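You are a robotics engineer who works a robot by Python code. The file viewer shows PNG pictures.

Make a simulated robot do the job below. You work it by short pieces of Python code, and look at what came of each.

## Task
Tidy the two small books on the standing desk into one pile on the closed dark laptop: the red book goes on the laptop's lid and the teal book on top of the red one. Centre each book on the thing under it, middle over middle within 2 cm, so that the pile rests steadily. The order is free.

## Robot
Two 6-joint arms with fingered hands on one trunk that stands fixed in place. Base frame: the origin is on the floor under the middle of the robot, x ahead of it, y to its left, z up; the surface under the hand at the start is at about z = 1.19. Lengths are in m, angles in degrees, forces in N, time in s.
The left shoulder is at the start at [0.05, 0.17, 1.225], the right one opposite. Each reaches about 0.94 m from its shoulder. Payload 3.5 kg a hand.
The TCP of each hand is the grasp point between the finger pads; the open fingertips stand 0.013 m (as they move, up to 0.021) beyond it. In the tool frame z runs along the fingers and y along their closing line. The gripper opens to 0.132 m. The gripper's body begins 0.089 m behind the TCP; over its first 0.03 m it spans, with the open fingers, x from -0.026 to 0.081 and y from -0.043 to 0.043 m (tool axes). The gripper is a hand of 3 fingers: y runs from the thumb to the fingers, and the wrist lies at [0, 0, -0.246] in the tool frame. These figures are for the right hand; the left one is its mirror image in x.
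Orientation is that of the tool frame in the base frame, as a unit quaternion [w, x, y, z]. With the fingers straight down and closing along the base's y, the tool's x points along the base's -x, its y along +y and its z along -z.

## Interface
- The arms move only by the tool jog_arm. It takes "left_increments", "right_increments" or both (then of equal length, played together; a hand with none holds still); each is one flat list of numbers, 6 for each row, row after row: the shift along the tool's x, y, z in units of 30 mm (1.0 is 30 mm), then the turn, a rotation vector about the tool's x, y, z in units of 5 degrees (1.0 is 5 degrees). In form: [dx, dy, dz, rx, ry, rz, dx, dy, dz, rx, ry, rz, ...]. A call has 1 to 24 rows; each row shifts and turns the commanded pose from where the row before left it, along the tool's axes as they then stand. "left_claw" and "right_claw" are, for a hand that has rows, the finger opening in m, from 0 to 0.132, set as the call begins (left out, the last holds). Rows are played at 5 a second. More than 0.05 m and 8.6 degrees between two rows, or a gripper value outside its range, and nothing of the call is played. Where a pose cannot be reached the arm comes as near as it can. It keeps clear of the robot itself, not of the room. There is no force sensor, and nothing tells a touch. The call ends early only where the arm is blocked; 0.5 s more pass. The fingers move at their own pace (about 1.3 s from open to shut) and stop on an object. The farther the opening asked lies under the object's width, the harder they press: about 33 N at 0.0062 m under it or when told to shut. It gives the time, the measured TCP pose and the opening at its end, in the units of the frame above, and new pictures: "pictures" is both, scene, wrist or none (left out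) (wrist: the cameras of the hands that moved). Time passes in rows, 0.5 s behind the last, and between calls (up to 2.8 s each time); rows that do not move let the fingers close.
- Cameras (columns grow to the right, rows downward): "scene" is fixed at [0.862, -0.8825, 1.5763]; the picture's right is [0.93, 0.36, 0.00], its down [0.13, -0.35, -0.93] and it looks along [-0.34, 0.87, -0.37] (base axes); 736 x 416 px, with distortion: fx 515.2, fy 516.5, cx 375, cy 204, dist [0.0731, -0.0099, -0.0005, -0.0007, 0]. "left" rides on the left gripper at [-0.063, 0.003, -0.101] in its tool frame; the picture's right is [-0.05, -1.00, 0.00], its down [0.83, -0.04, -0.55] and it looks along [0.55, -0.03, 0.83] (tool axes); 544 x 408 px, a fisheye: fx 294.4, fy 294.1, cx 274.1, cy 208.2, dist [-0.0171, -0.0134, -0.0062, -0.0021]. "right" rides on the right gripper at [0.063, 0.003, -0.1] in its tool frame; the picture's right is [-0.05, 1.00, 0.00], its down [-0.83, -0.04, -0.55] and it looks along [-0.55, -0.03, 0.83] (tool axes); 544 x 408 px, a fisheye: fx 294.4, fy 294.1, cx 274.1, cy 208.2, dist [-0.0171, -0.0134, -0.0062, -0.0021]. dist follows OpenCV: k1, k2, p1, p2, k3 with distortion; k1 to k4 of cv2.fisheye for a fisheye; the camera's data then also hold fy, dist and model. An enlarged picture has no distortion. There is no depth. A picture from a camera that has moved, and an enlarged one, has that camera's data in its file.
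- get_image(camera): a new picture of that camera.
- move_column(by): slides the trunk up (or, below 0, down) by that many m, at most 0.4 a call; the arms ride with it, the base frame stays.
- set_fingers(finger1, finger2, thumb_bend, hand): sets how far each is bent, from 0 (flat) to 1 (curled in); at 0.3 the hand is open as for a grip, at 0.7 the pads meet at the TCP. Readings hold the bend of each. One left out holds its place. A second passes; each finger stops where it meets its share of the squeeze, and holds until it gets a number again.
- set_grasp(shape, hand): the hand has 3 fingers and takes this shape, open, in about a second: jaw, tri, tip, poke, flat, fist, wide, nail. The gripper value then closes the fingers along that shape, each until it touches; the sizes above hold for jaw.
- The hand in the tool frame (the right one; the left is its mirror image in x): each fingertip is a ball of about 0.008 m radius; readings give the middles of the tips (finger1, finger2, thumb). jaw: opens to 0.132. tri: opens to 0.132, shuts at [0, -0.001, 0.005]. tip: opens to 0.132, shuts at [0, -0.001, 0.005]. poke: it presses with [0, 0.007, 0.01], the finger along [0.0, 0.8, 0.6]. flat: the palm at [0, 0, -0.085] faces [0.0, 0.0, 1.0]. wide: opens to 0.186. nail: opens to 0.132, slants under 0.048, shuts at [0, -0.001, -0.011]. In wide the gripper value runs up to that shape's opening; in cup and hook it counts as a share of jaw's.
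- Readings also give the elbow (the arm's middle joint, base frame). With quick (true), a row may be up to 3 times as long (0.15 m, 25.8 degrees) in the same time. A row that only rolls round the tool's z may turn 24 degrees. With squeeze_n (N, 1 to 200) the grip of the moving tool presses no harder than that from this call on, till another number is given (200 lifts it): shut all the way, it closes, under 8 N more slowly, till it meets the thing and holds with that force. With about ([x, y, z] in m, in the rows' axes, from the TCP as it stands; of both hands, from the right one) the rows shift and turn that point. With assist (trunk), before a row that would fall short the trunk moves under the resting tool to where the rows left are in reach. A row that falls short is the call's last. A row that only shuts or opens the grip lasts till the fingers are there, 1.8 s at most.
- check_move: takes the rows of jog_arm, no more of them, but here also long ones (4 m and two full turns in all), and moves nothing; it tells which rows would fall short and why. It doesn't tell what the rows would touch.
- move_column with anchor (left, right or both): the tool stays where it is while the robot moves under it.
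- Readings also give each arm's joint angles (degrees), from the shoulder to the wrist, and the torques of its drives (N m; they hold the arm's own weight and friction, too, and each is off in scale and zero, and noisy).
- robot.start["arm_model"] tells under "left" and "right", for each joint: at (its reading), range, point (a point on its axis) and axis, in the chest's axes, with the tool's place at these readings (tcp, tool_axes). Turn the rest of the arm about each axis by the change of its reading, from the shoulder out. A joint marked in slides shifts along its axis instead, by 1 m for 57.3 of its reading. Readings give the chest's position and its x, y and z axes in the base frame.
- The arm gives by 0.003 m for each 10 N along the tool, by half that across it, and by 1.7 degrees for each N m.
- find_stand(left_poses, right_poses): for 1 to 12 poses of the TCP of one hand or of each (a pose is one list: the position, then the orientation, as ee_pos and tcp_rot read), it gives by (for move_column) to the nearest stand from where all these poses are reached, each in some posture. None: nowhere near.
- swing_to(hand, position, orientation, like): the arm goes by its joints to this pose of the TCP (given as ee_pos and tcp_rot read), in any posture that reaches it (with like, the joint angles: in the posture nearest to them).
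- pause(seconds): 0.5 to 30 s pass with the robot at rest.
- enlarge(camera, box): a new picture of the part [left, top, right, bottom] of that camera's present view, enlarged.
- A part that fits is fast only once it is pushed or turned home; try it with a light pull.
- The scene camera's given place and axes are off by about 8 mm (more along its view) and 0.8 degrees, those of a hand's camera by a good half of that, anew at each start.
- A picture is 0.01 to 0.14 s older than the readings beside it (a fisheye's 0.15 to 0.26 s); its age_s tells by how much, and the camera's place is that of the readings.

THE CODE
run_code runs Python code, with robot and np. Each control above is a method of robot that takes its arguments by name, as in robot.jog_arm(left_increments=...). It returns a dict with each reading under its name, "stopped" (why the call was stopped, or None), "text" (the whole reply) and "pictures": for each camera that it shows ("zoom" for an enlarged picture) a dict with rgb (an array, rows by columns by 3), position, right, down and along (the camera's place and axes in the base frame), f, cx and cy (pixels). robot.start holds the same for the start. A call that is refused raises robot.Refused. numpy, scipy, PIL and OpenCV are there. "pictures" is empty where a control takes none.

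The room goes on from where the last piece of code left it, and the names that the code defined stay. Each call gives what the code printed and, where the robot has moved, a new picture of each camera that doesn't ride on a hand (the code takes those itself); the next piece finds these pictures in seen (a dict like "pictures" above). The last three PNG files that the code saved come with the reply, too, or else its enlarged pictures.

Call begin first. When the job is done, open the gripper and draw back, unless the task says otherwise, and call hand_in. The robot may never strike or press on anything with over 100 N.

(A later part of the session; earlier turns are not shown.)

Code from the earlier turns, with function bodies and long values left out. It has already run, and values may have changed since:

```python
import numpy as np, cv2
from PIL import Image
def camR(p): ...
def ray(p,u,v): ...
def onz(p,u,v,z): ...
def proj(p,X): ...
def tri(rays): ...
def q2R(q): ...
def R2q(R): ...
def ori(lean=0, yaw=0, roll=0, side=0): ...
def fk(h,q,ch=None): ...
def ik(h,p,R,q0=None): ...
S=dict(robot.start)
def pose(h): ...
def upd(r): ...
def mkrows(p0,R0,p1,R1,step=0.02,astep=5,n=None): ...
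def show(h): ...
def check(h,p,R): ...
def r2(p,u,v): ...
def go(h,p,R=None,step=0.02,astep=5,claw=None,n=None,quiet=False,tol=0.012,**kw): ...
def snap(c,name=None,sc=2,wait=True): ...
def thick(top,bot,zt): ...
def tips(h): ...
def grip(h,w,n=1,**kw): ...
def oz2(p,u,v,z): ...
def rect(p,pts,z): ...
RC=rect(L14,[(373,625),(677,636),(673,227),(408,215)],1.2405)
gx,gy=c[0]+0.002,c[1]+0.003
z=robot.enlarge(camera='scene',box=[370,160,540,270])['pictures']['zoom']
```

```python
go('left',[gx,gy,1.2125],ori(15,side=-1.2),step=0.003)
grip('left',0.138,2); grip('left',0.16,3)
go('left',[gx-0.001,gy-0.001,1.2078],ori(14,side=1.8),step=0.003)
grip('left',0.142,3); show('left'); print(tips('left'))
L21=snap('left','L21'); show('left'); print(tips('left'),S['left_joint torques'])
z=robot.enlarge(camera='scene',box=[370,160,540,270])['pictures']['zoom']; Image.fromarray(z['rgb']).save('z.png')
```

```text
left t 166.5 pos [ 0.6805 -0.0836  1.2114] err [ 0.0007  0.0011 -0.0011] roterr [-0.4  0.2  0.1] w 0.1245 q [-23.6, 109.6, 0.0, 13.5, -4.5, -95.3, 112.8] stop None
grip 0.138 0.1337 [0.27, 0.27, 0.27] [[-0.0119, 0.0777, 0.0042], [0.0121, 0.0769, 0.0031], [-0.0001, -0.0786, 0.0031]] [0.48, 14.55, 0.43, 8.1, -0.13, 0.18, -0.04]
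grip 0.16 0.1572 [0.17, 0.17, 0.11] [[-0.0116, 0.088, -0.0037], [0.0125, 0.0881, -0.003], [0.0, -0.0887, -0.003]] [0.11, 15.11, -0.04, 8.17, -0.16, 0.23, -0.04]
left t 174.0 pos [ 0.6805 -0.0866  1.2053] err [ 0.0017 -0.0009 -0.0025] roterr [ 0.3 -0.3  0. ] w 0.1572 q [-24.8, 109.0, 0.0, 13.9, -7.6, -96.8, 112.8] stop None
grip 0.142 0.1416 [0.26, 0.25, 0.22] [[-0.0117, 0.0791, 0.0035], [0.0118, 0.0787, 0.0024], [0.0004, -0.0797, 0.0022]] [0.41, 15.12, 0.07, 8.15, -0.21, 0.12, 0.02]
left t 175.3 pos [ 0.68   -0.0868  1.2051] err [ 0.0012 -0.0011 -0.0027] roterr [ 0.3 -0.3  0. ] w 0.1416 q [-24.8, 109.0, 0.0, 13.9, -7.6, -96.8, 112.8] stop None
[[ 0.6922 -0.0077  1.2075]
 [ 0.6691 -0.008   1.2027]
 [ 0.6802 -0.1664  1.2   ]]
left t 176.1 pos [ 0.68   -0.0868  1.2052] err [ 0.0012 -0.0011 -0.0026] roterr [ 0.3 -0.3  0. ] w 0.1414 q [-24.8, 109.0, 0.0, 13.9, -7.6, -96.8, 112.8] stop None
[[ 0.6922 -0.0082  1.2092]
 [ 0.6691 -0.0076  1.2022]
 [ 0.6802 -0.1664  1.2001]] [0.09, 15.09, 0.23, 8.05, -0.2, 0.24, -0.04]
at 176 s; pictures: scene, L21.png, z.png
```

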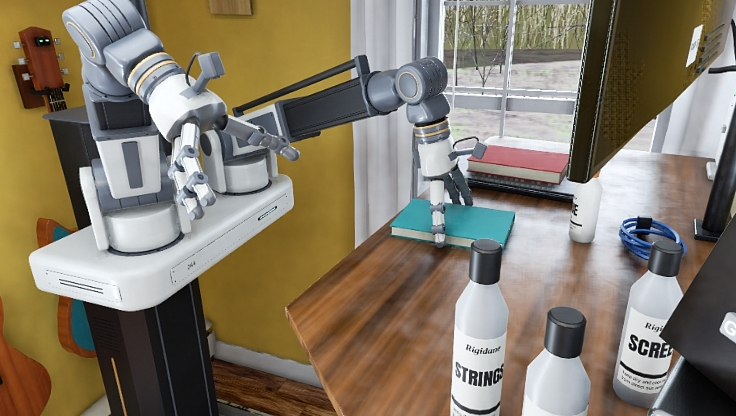

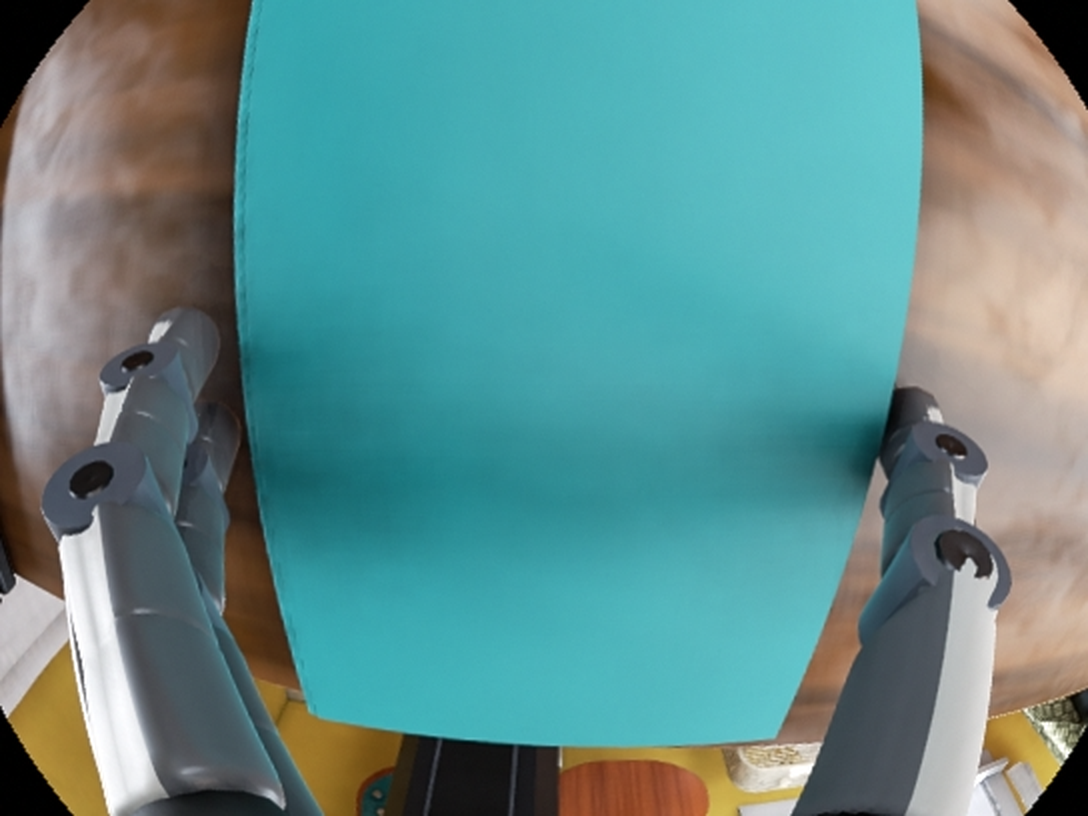

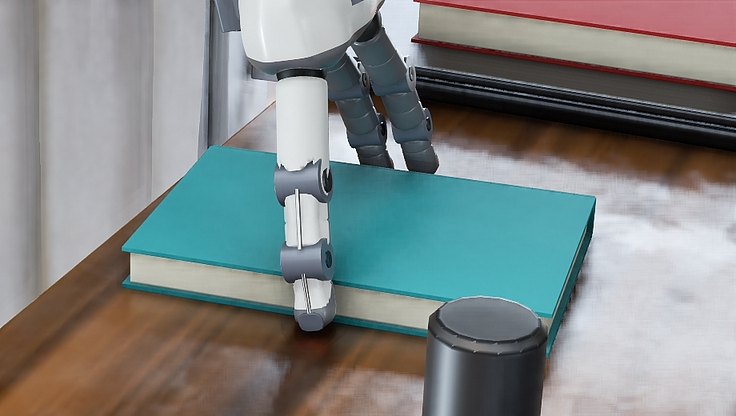

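```python
go('left',[gx-0.001,gy-0.001,1.2086],ori(14,side=1.6),step=0.003)
grip('left',0.0,8,squeeze_n=33)
upd(robot.pause(seconds=1.0))
L22=snap('left','L22'); show('left'); print(tips('left'),S['left_joint torques'])
PICK=pose('left')
go('left',[gx-0.001,gy-0.001,1.220],ori(14,side=1.6),step=0.002)
upd(robot.pause(seconds=1.0))
L23=snap('left','L23'); show('left'); print(S['left_fingertips'],S['left_joint torques'])
z=robot.enlarge(camera='scene',box=[370,160,540,270])['pictures']['zoom']; Image.fromarray(z['rgb']).save('z.png')
```

```text
left t 176.5 pos [ 0.6794 -0.0859  1.2056] err [ 0.0006 -0.0002 -0.003 ] roterr [ 0.5 -0.3  0. ] w 0.1414 q [-24.8, 109.0, 0.0, 13.9, -7.6, -96.8, 112.8] stop None
grip 0.0 0.1276 [0.33, 0.33, 0.31] [[-0.0123, 0.0694, 0.0063], [0.0123, 0.0692, 0.0058], [0.0002, -0.0745, 0.0041]] [1.58, 13.7, 0.07, 6.98, -0.7, -0.15, -0.07]
left t 180.5 pos [ 0.6785 -0.0855  1.2075] err [-0.0003  0.0002 -0.0011] roterr [ 0.  -0.1 -0. ] w 0.1276 q [-24.7, 109.1, 0.0, 13.9, -7.3, -96.8, 112.7] stop None
[[ 0.692  -0.016   1.2064]
 [ 0.668  -0.0161  1.2008]
 [ 0.6793 -0.1599  1.2014]] [1.52, 13.69, 0.25, 7.28, -0.72, -0.13, -0.05]
left t 182.2 pos [ 0.6793 -0.0843  1.2174] err [ 0.0005  0.0014 -0.0026] roterr [ 0.4 -0.1  0. ] w 0.1276 q [-24.8, 110.0, 0.0, 14.1, -7.6, -97.8, 112.6] stop None
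left t 184.0 pos [ 0.6783 -0.0859  1.2174] err [-0.0005 -0.0002 -0.0026] roterr [ 0.4 -0.1  0. ] w 0.1274 q [-24.8, 110.0, 0.0, 14.1, -7.6, -97.8, 112.7] stop None
[[-0.0117, 0.0687, 0.0054], [0.0122, 0.0699, 0.0062], [0.0, -0.0751, 0.0041]] [0.7, 17.27, 0.46, 10.2, -0.3, 0.4, -0.01]
at 184 s; pictures: scene, L22.png, L23.png, z.png
```

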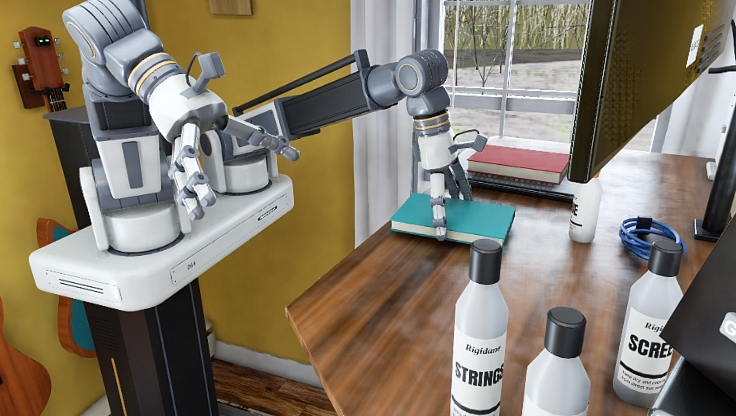

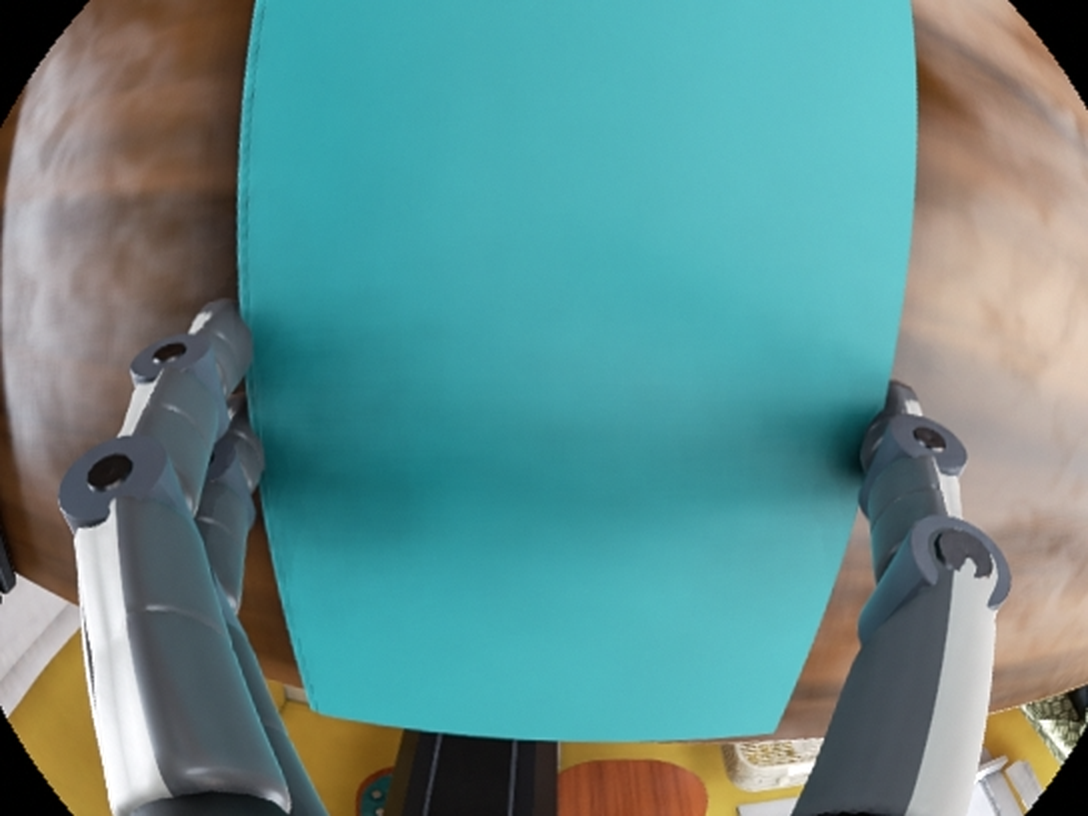

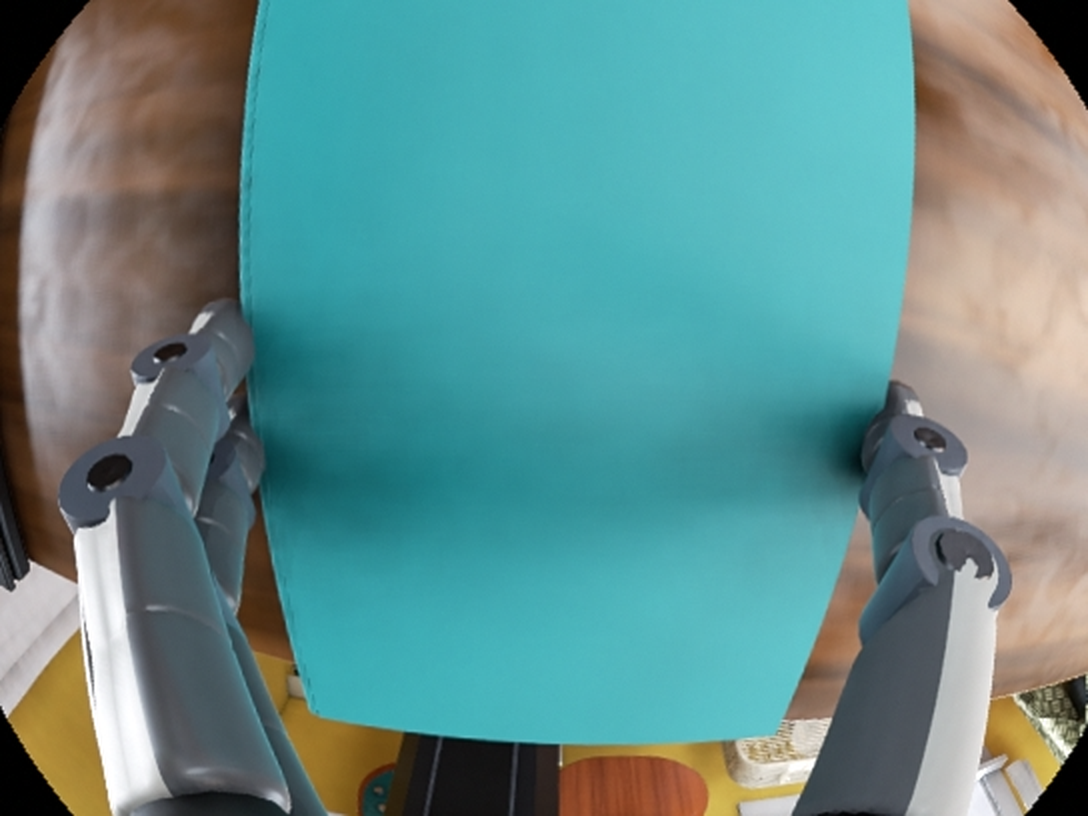

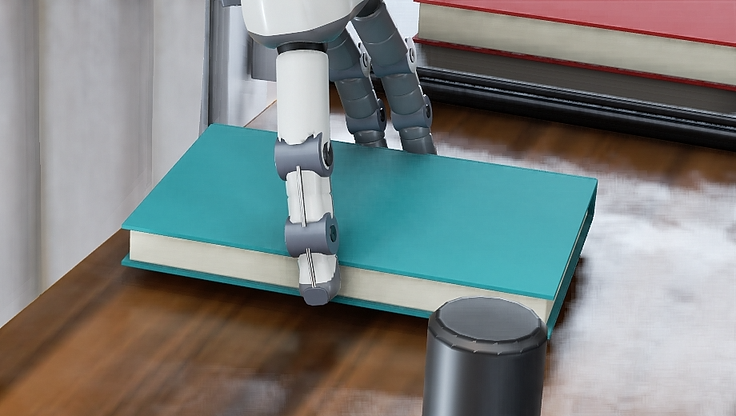

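```python
for p,R in [([0.7485,0.2257,1.2535],ori(14.5,-6.3,side=1.5)),([0.7485,0.2257,1.275],ori(16.5,-6.3,side=1.5)),([0.7485,0.2257,1.262],ori(15,-6.3,side=1.5))]: print(ik('left',np.array(p),R))
go('left',[0.68,-0.07,1.25],ori(15,side=1.5),step=0.005)
go('left',[0.70,0.02,1.278],ori(16.5,-2,side=1.5),step=0.008)
L24=snap('left','L24'); show('left'); print(S['left_fingertips'],S['left_joint torques'])
z=robot.enlarge(camera='scene',box=[390,110,590,230])['pictures']['zoom']; Image.fromarray(z['rgb']).save('z.png')
```

```text
(array([  5.1, 112.3,   0. ,  15.5,   1.4, -97.9,  78.8]), True)
(array([  5.2, 114.1,   0. ,  15.5,   1.9, -97.7,  78.8]), True)
(array([  5.1, 113. ,   0. ,  15.5,   1.5, -98.1,  78.8]), True)
left t 185.8 pos [ 0.6811 -0.0694  1.2486] err [ 0.0011  0.0006 -0.0014] roterr [ 0.  -0.2 -0.1] w 0.1274 q [-23.5, 112.6, 0.0, 14.2, -7.4, -99.1, 111.2] stop None
left t 188.8 pos [0.7019 0.0213 1.2765] err [ 0.0019  0.0013 -0.0015] roterr [0.1 0.1 0.4] w 0.1267 q [-14.9, 115.3, 0.0, 13.9, -5.3, -99.6, 101.4] stop None
left t 189.6 pos [0.7018 0.0211 1.2762] err [ 0.0018  0.0011 -0.0018] roterr [0.4 0.1 0.4] w 0.1267 q [-14.9, 115.3, 0.0, 13.9, -5.4, -99.6, 101.4] stop None
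[[-0.0117, 0.0687, 0.0054], [0.0122, 0.0699, 0.0062], [0.0, -0.0751, 0.0041]] [0.78, 16.45, 0.62, 12.0, -0.2, 0.46, -0.02]
at 190 s; pictures: scene, L24.png, z.png
```

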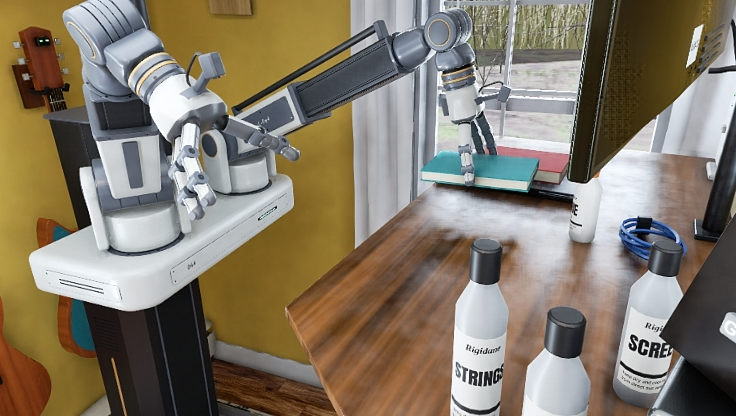

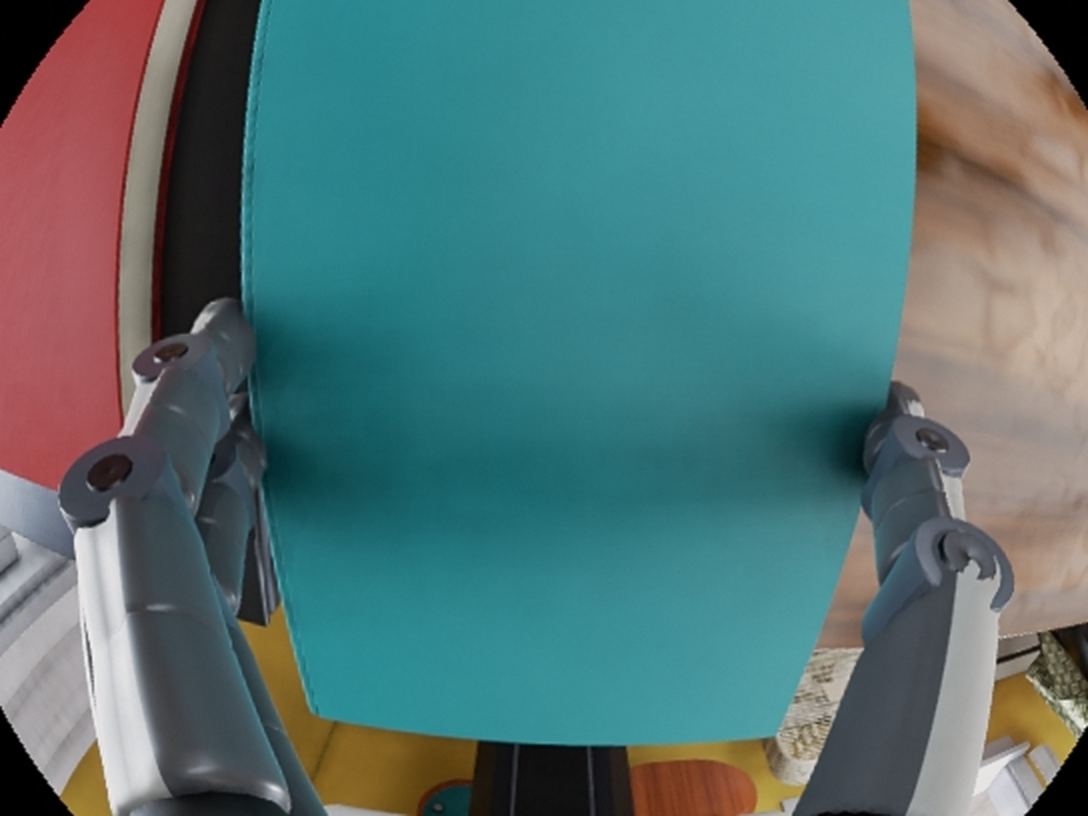

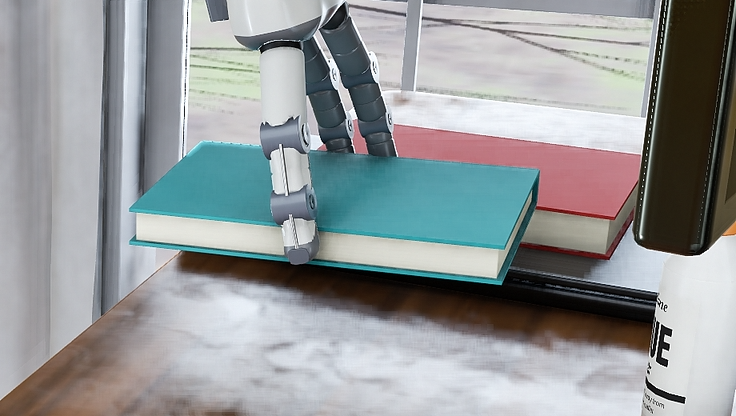

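```python
go('left',[0.748,0.226,1.277],ori(16.5,-6.3,side=1.4),step=0.01)
go('left',[0.748,0.226,1.264],ori(14.8,-6.3,side=1.3),step=0.004)
L25=snap('left','L25'); show('left'); print(S['left_fingertips'],S['left_joint torques'])
z=robot.enlarge(camera='scene',box=[440,110,590,205])['pictures']['zoom']; Image.fromarray(z['rgb']).save('z.png')
```

```text
left t 195.1 pos [0.7494 0.2262 1.2755] err [ 0.0014  0.0002 -0.0015] roterr [ 0.2 -0.  -0.1] w 0.1268 q [5.2, 114.2, 0.0, 15.5, 1.8, -97.7, 78.7] stop None
left t 196.3 pos [0.7484 0.226  1.2635] err [ 0.0004  0.     -0.0005] roterr [ 0.1 -0.2 -0.1] w 0.1268 q [5.2, 113.2, 0.0, 15.6, 1.6, -98.2, 78.7] stop None
left t 197.1 pos [0.7484 0.2261 1.2636] err [ 0.0004  0.0001 -0.0004] roterr [ 0.1 -0.3 -0.1] w 0.1268 q [5.2, 113.2, 0.0, 15.6, 1.6, -98.2, 78.6] stop None
[[-0.0117, 0.0687, 0.0054], [0.0122, 0.0699, 0.0062], [0.0, -0.0751, 0.0041]] [0.39, 17.82, 0.0, 10.93, -0.02, 0.41, -0.05]
at 197 s; pictures: scene, L25.png, z.png
```

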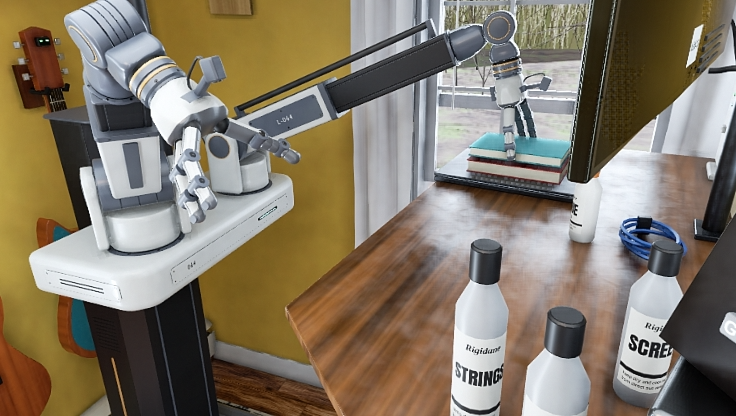

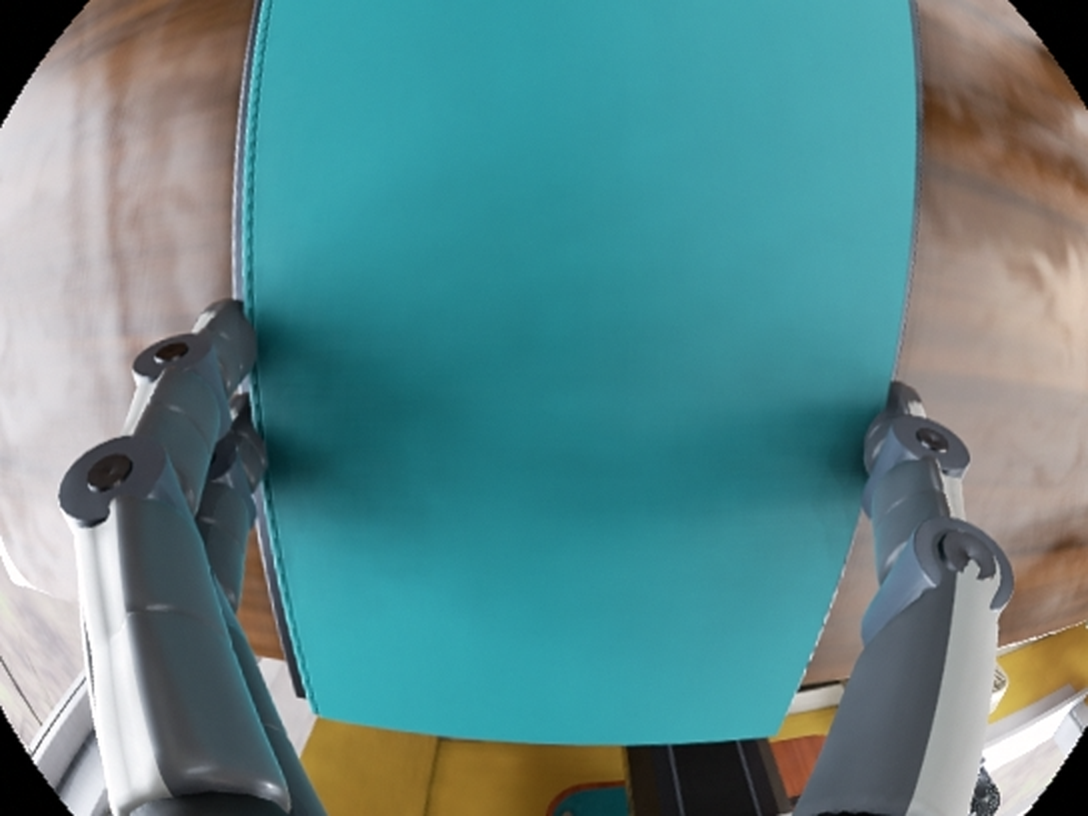

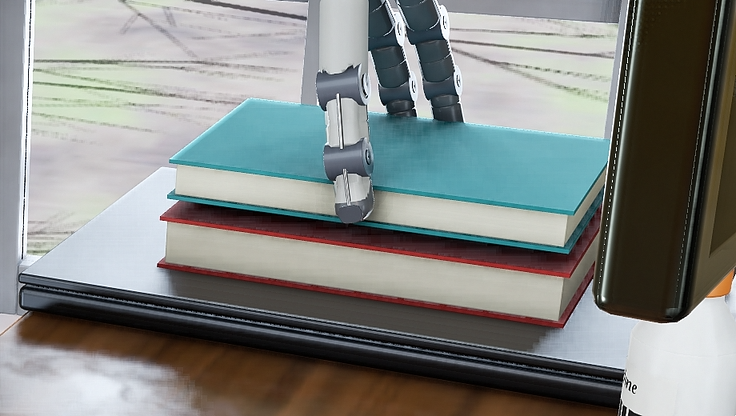

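```python
for zz in (1.259,1.256,1.254,1.252,1.250,1.248):
    go('left',[0.7475,0.226,zz],ori(14.6,-6.3,side=1.3),step=0.003); t=S['left_joint torques']; print('  ',t)
    if t[1]<15.8: break
L26=snap('left','L26'); show('left'); print(S['left_fingertips'],S['left_joint torques'])
z=robot.enlarge(camera='scene',box=[440,110,590,205])['pictures']['zoom']; Image.fromarray(z['rgb']).save('z.png')
```

```text
left t 197.8 pos [0.7484 0.2257 1.2582] err [ 0.0009 -0.0003 -0.0008] roterr [ 0.   0.3 -0.1] w 0.1268 q [5.3, 112.7, 0.0, 15.5, 1.7, -98.3, 78.6] stop None
   [0.42, 17.66, 0.24, 10.45, 0.08, 0.36, 0.02]
left t 198.4 pos [0.7479 0.2242 1.2561] err [ 0.0004 -0.0018  0.0001] roterr [ 0.   0.3 -0.1] w 0.1268 q [5.2, 112.5, 0.0, 15.4, 1.7, -98.1, 78.7] stop None
   [0.54, 17.75, 0.08, 11.03, 0.06, 0.45, -0.06]
left t 198.8 pos [0.7487 0.226  1.255 ] err [0.0012 0.     0.001 ] roterr [ 0.1  0.2 -0.1] w 0.1267 q [5.2, 112.5, 0.0, 15.4, 1.7, -97.9, 78.6] stop None
   [0.49, 15.33, 0.33, 9.92, -0.19, 0.35, 0.0]
left t 199.6 pos [0.7483 0.2263 1.2575] err [0.0008 0.0003 0.0035] roterr [ 0.1  0.2 -0.1] w 0.1267 q [5.2, 112.6, 0.0, 15.5, 1.6, -98.0, 78.6] stop None
[[-0.0117, 0.0687, 0.0054], [0.0115, 0.0682, 0.0057], [0.0, -0.0751, 0.0041]] [0.92, 15.57, 0.44, 9.78, 0.1, 0.14, -0.03]
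at 200 s; pictures: scene, L26.png, z.png
```

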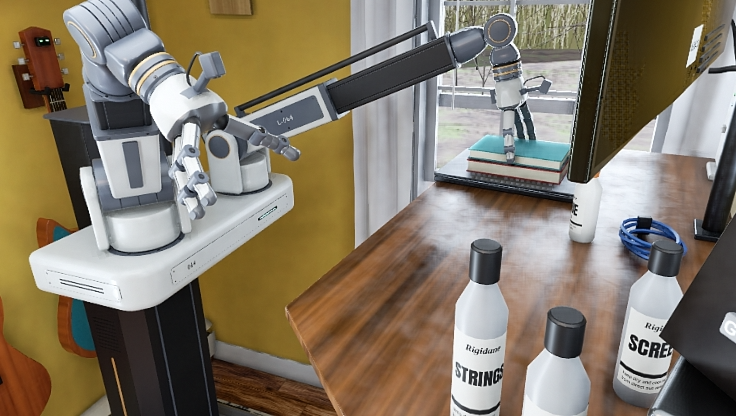

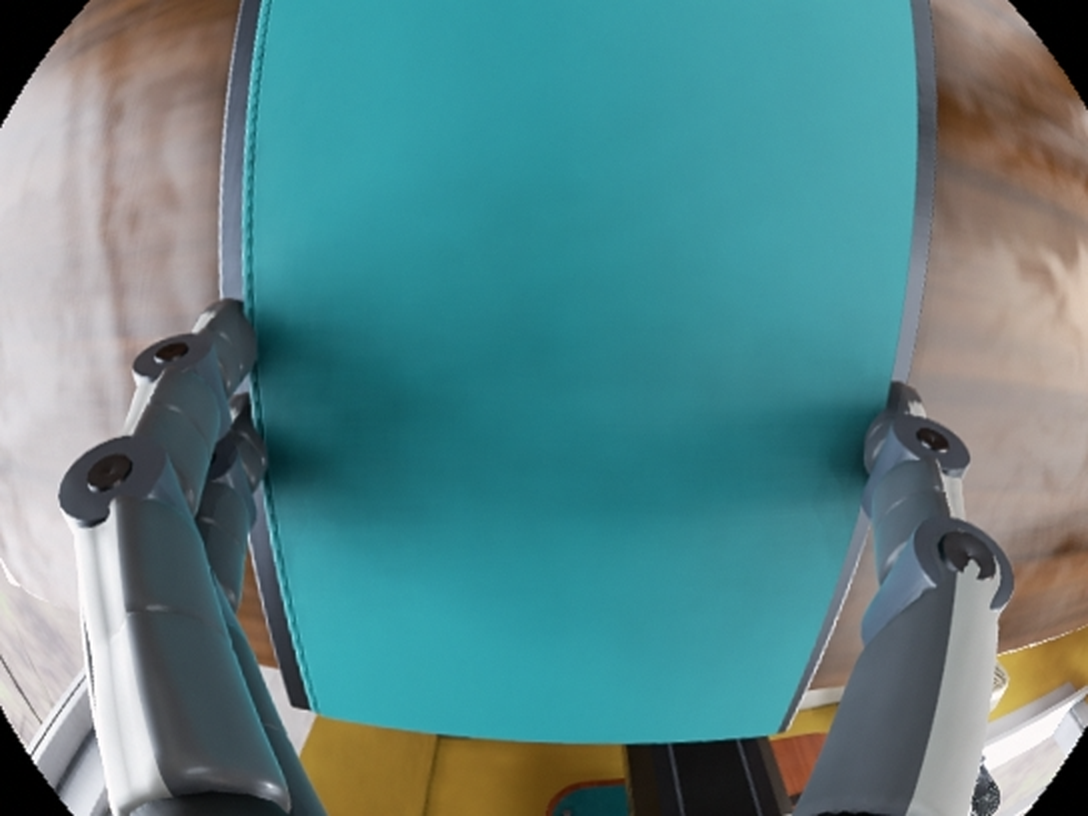

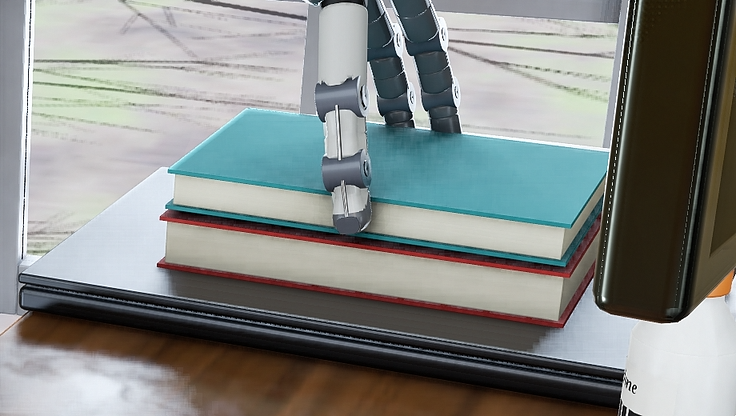

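```python
go('left',[0.7475,0.226,1.252],ori(14.6,-6.3,side=1.8),step=0.002); print(S['left_joint torques'])
upd(robot.pause(seconds=0.6)); show('left'); print(S['left_joint torques'])
z=robot.enlarge(camera='scene',box=[440,110,590,205])['pictures']['zoom']; Image.fromarray(z['rgb']).save('z0.png')
grip('left',0.138,3); grip('left',0.168,3)
go('left',[0.742,0.226,1.285],ori(17,-6.3,side=1),step=0.006)
go('left',[0.72,0.225,1.39],ori(46,-6.8))
L27=snap('left','L27')
z=robot.enlarge(camera='scene',box=[440,110,590,205])['pictures']['zoom']; Image.fromarray(z['rgb']).save('z.png')
```

```text
left t 200.6 pos [0.749  0.2244 1.2565] err [ 0.0015 -0.0016  0.0045] roterr [-0.2 -0.  -0.1] w 0.1267 q [5.1, 112.5, 0.0, 15.4, 1.4, -97.8, 78.7] stop None
[0.44, 17.29, 0.33, 11.05, 0.0, 0.47, -0.02]
left t 201.2 pos [0.7479 0.2254 1.256 ] err [ 0.0004 -0.0006  0.004 ] roterr [ 0.1  0.1 -0.1] w 0.1267 q [5.0, 112.6, 0.0, 15.5, 1.2, -98.1, 78.6] stop None
[0.13, 16.58, 0.28, 10.02, -0.1, 0.57, 0.03]
grip 0.138 0.1355 [0.28, 0.28, 0.3] [[-0.0125, 0.0771, 0.0037], [0.0119, 0.0771, 0.0041], [-0.0003, -0.0789, 0.0022]] [1.25, 14.48, 0.12, 8.8, -0.13, 0.33, -0.01]
grip 0.168 0.1676 [0.13, 0.13, 0.0] [[-0.0126, 0.0919, -0.0057], [0.0121, 0.0924, -0.0057], [-0.0006, -0.0927, -0.0082]] [0.52, 15.49, 0.39, 9.23, -0.03, 0.21, 0.0]
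left t 207.1 pos [0.7423 0.2261 1.2843] err [ 0.0003  0.0001 -0.0007] roterr [0.3 0.1 0. ] w 0.1676 q [5.4, 115.0, 0.0, 15.3, 2.2, -98.2, 78.7] stop None
left t 208.7 pos [0.7203 0.2236 1.3893] err [ 0.0003 -0.0014 -0.0007] roterr [ 0.3  0.1 -0.1] w 0.1676 q [8.6, 123.5, 0.0, 10.3, 11.1, -78.9, 76.8] stop None
at 209 s; pictures: scene, z0.png, L27.png, z.png
```

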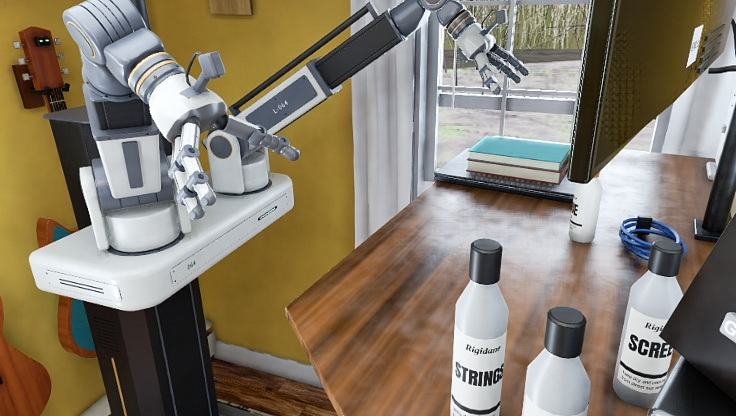

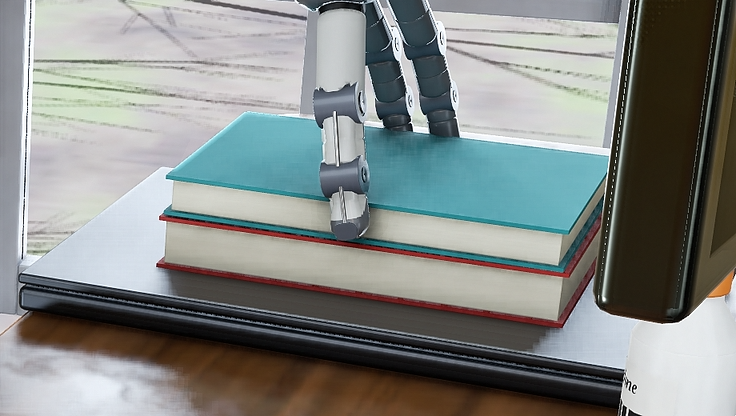

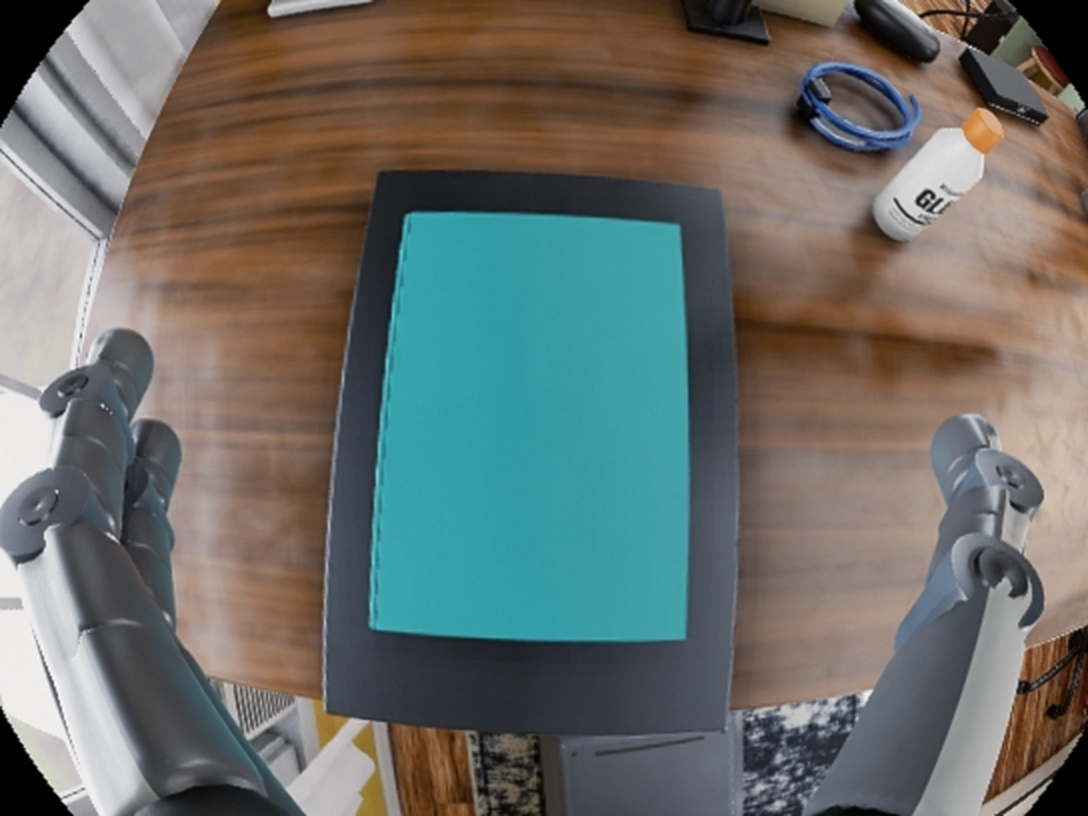

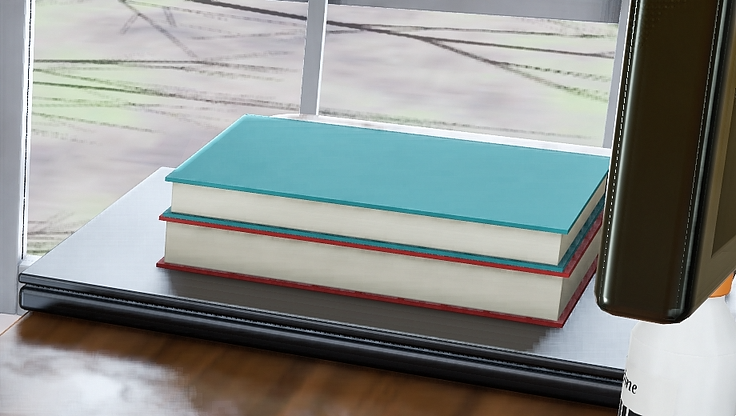

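```python
rect(L27,[(324,711),(726,731),(720,190),(378,171)],1.216)
rect(L27,[(370,628),(686,639),(680,225),(405,213)],1.260)
print('red earlier',RC.mean(0))
go('left',[0.56,0.24,1.40],ori(56,-3))
upd(robot.pause(seconds=3))
L28=snap('left','L28')
z=robot.enlarge(camera='scene',box=[440,110,590,205])['pictures']['zoom']; Image.fromarray(z['rgb']).save('z.png')
```

```text
centre [0.7458 0.2209 1.216 ] sides [0.2077 0.3074 0.2071 0.3067] yaw -7.0
centre [0.7464 0.2223 1.26  ] sides [0.1333 0.1919 0.134  0.1922] yaw -6.4
red earlier [0.7479 0.2231 1.2405]
left t 211.7 pos [0.5589 0.2388 1.3984] err [-0.0011 -0.0012 -0.0016] roterr [ 0.2 -0.2 -0.1] w 0.1676 q [14.9, 134.2, 0.0, 1.1, 15.0, -79.7, 76.9] stop None
at 215 s; pictures: scene, L28.png, z.png
```

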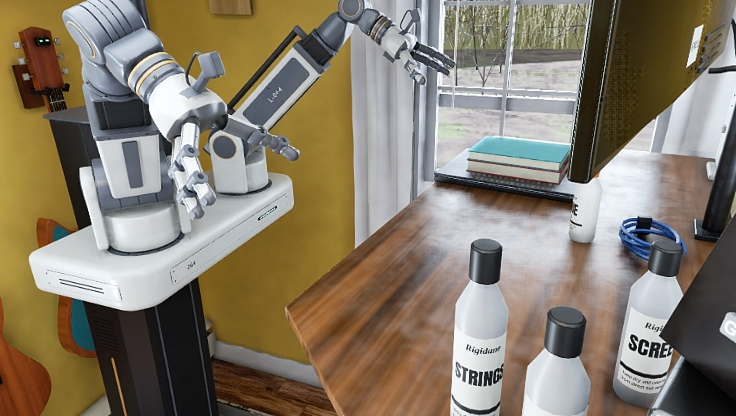

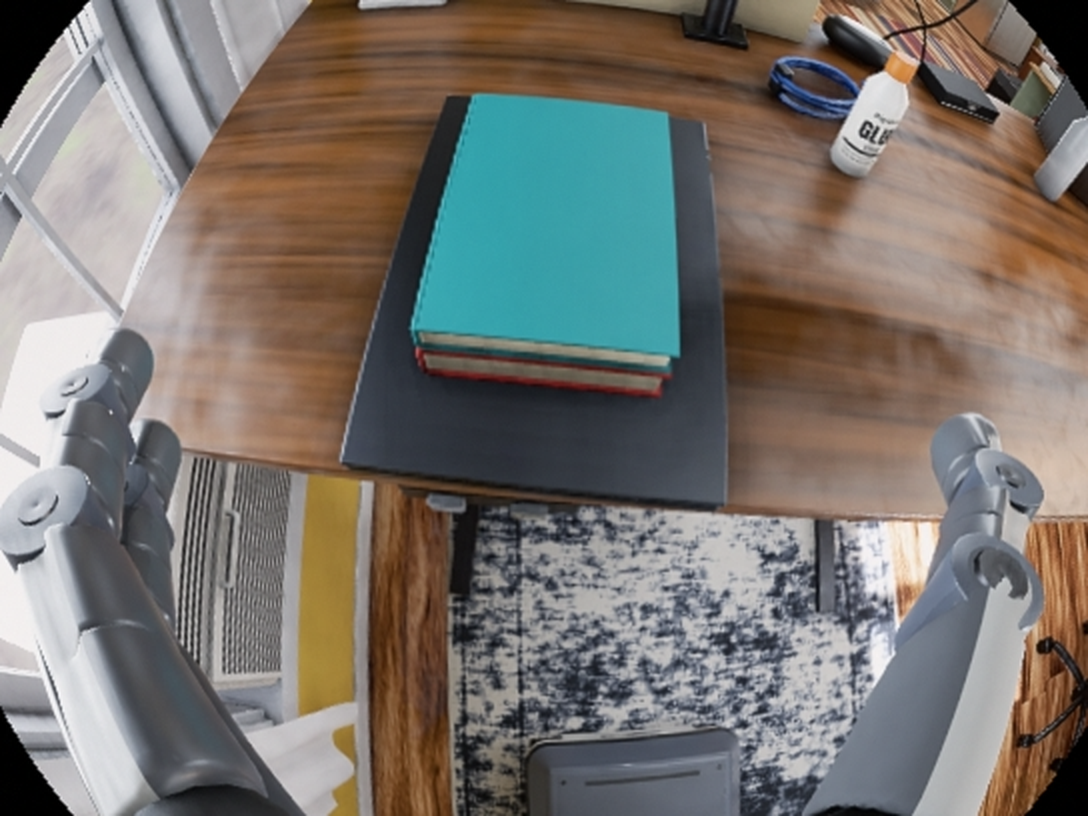

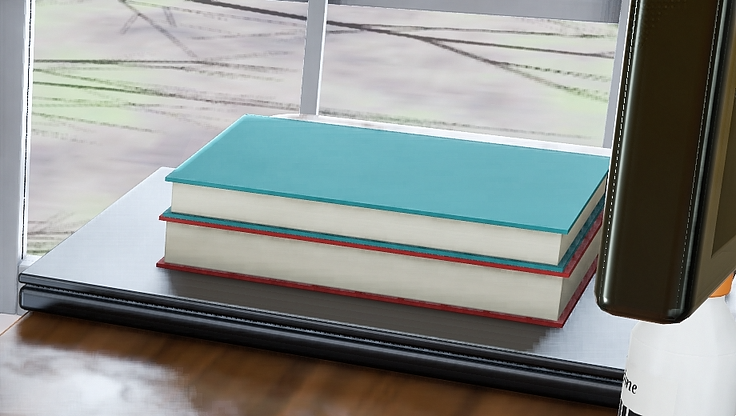

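Request:
hand_in()

```text
Handed in.
```

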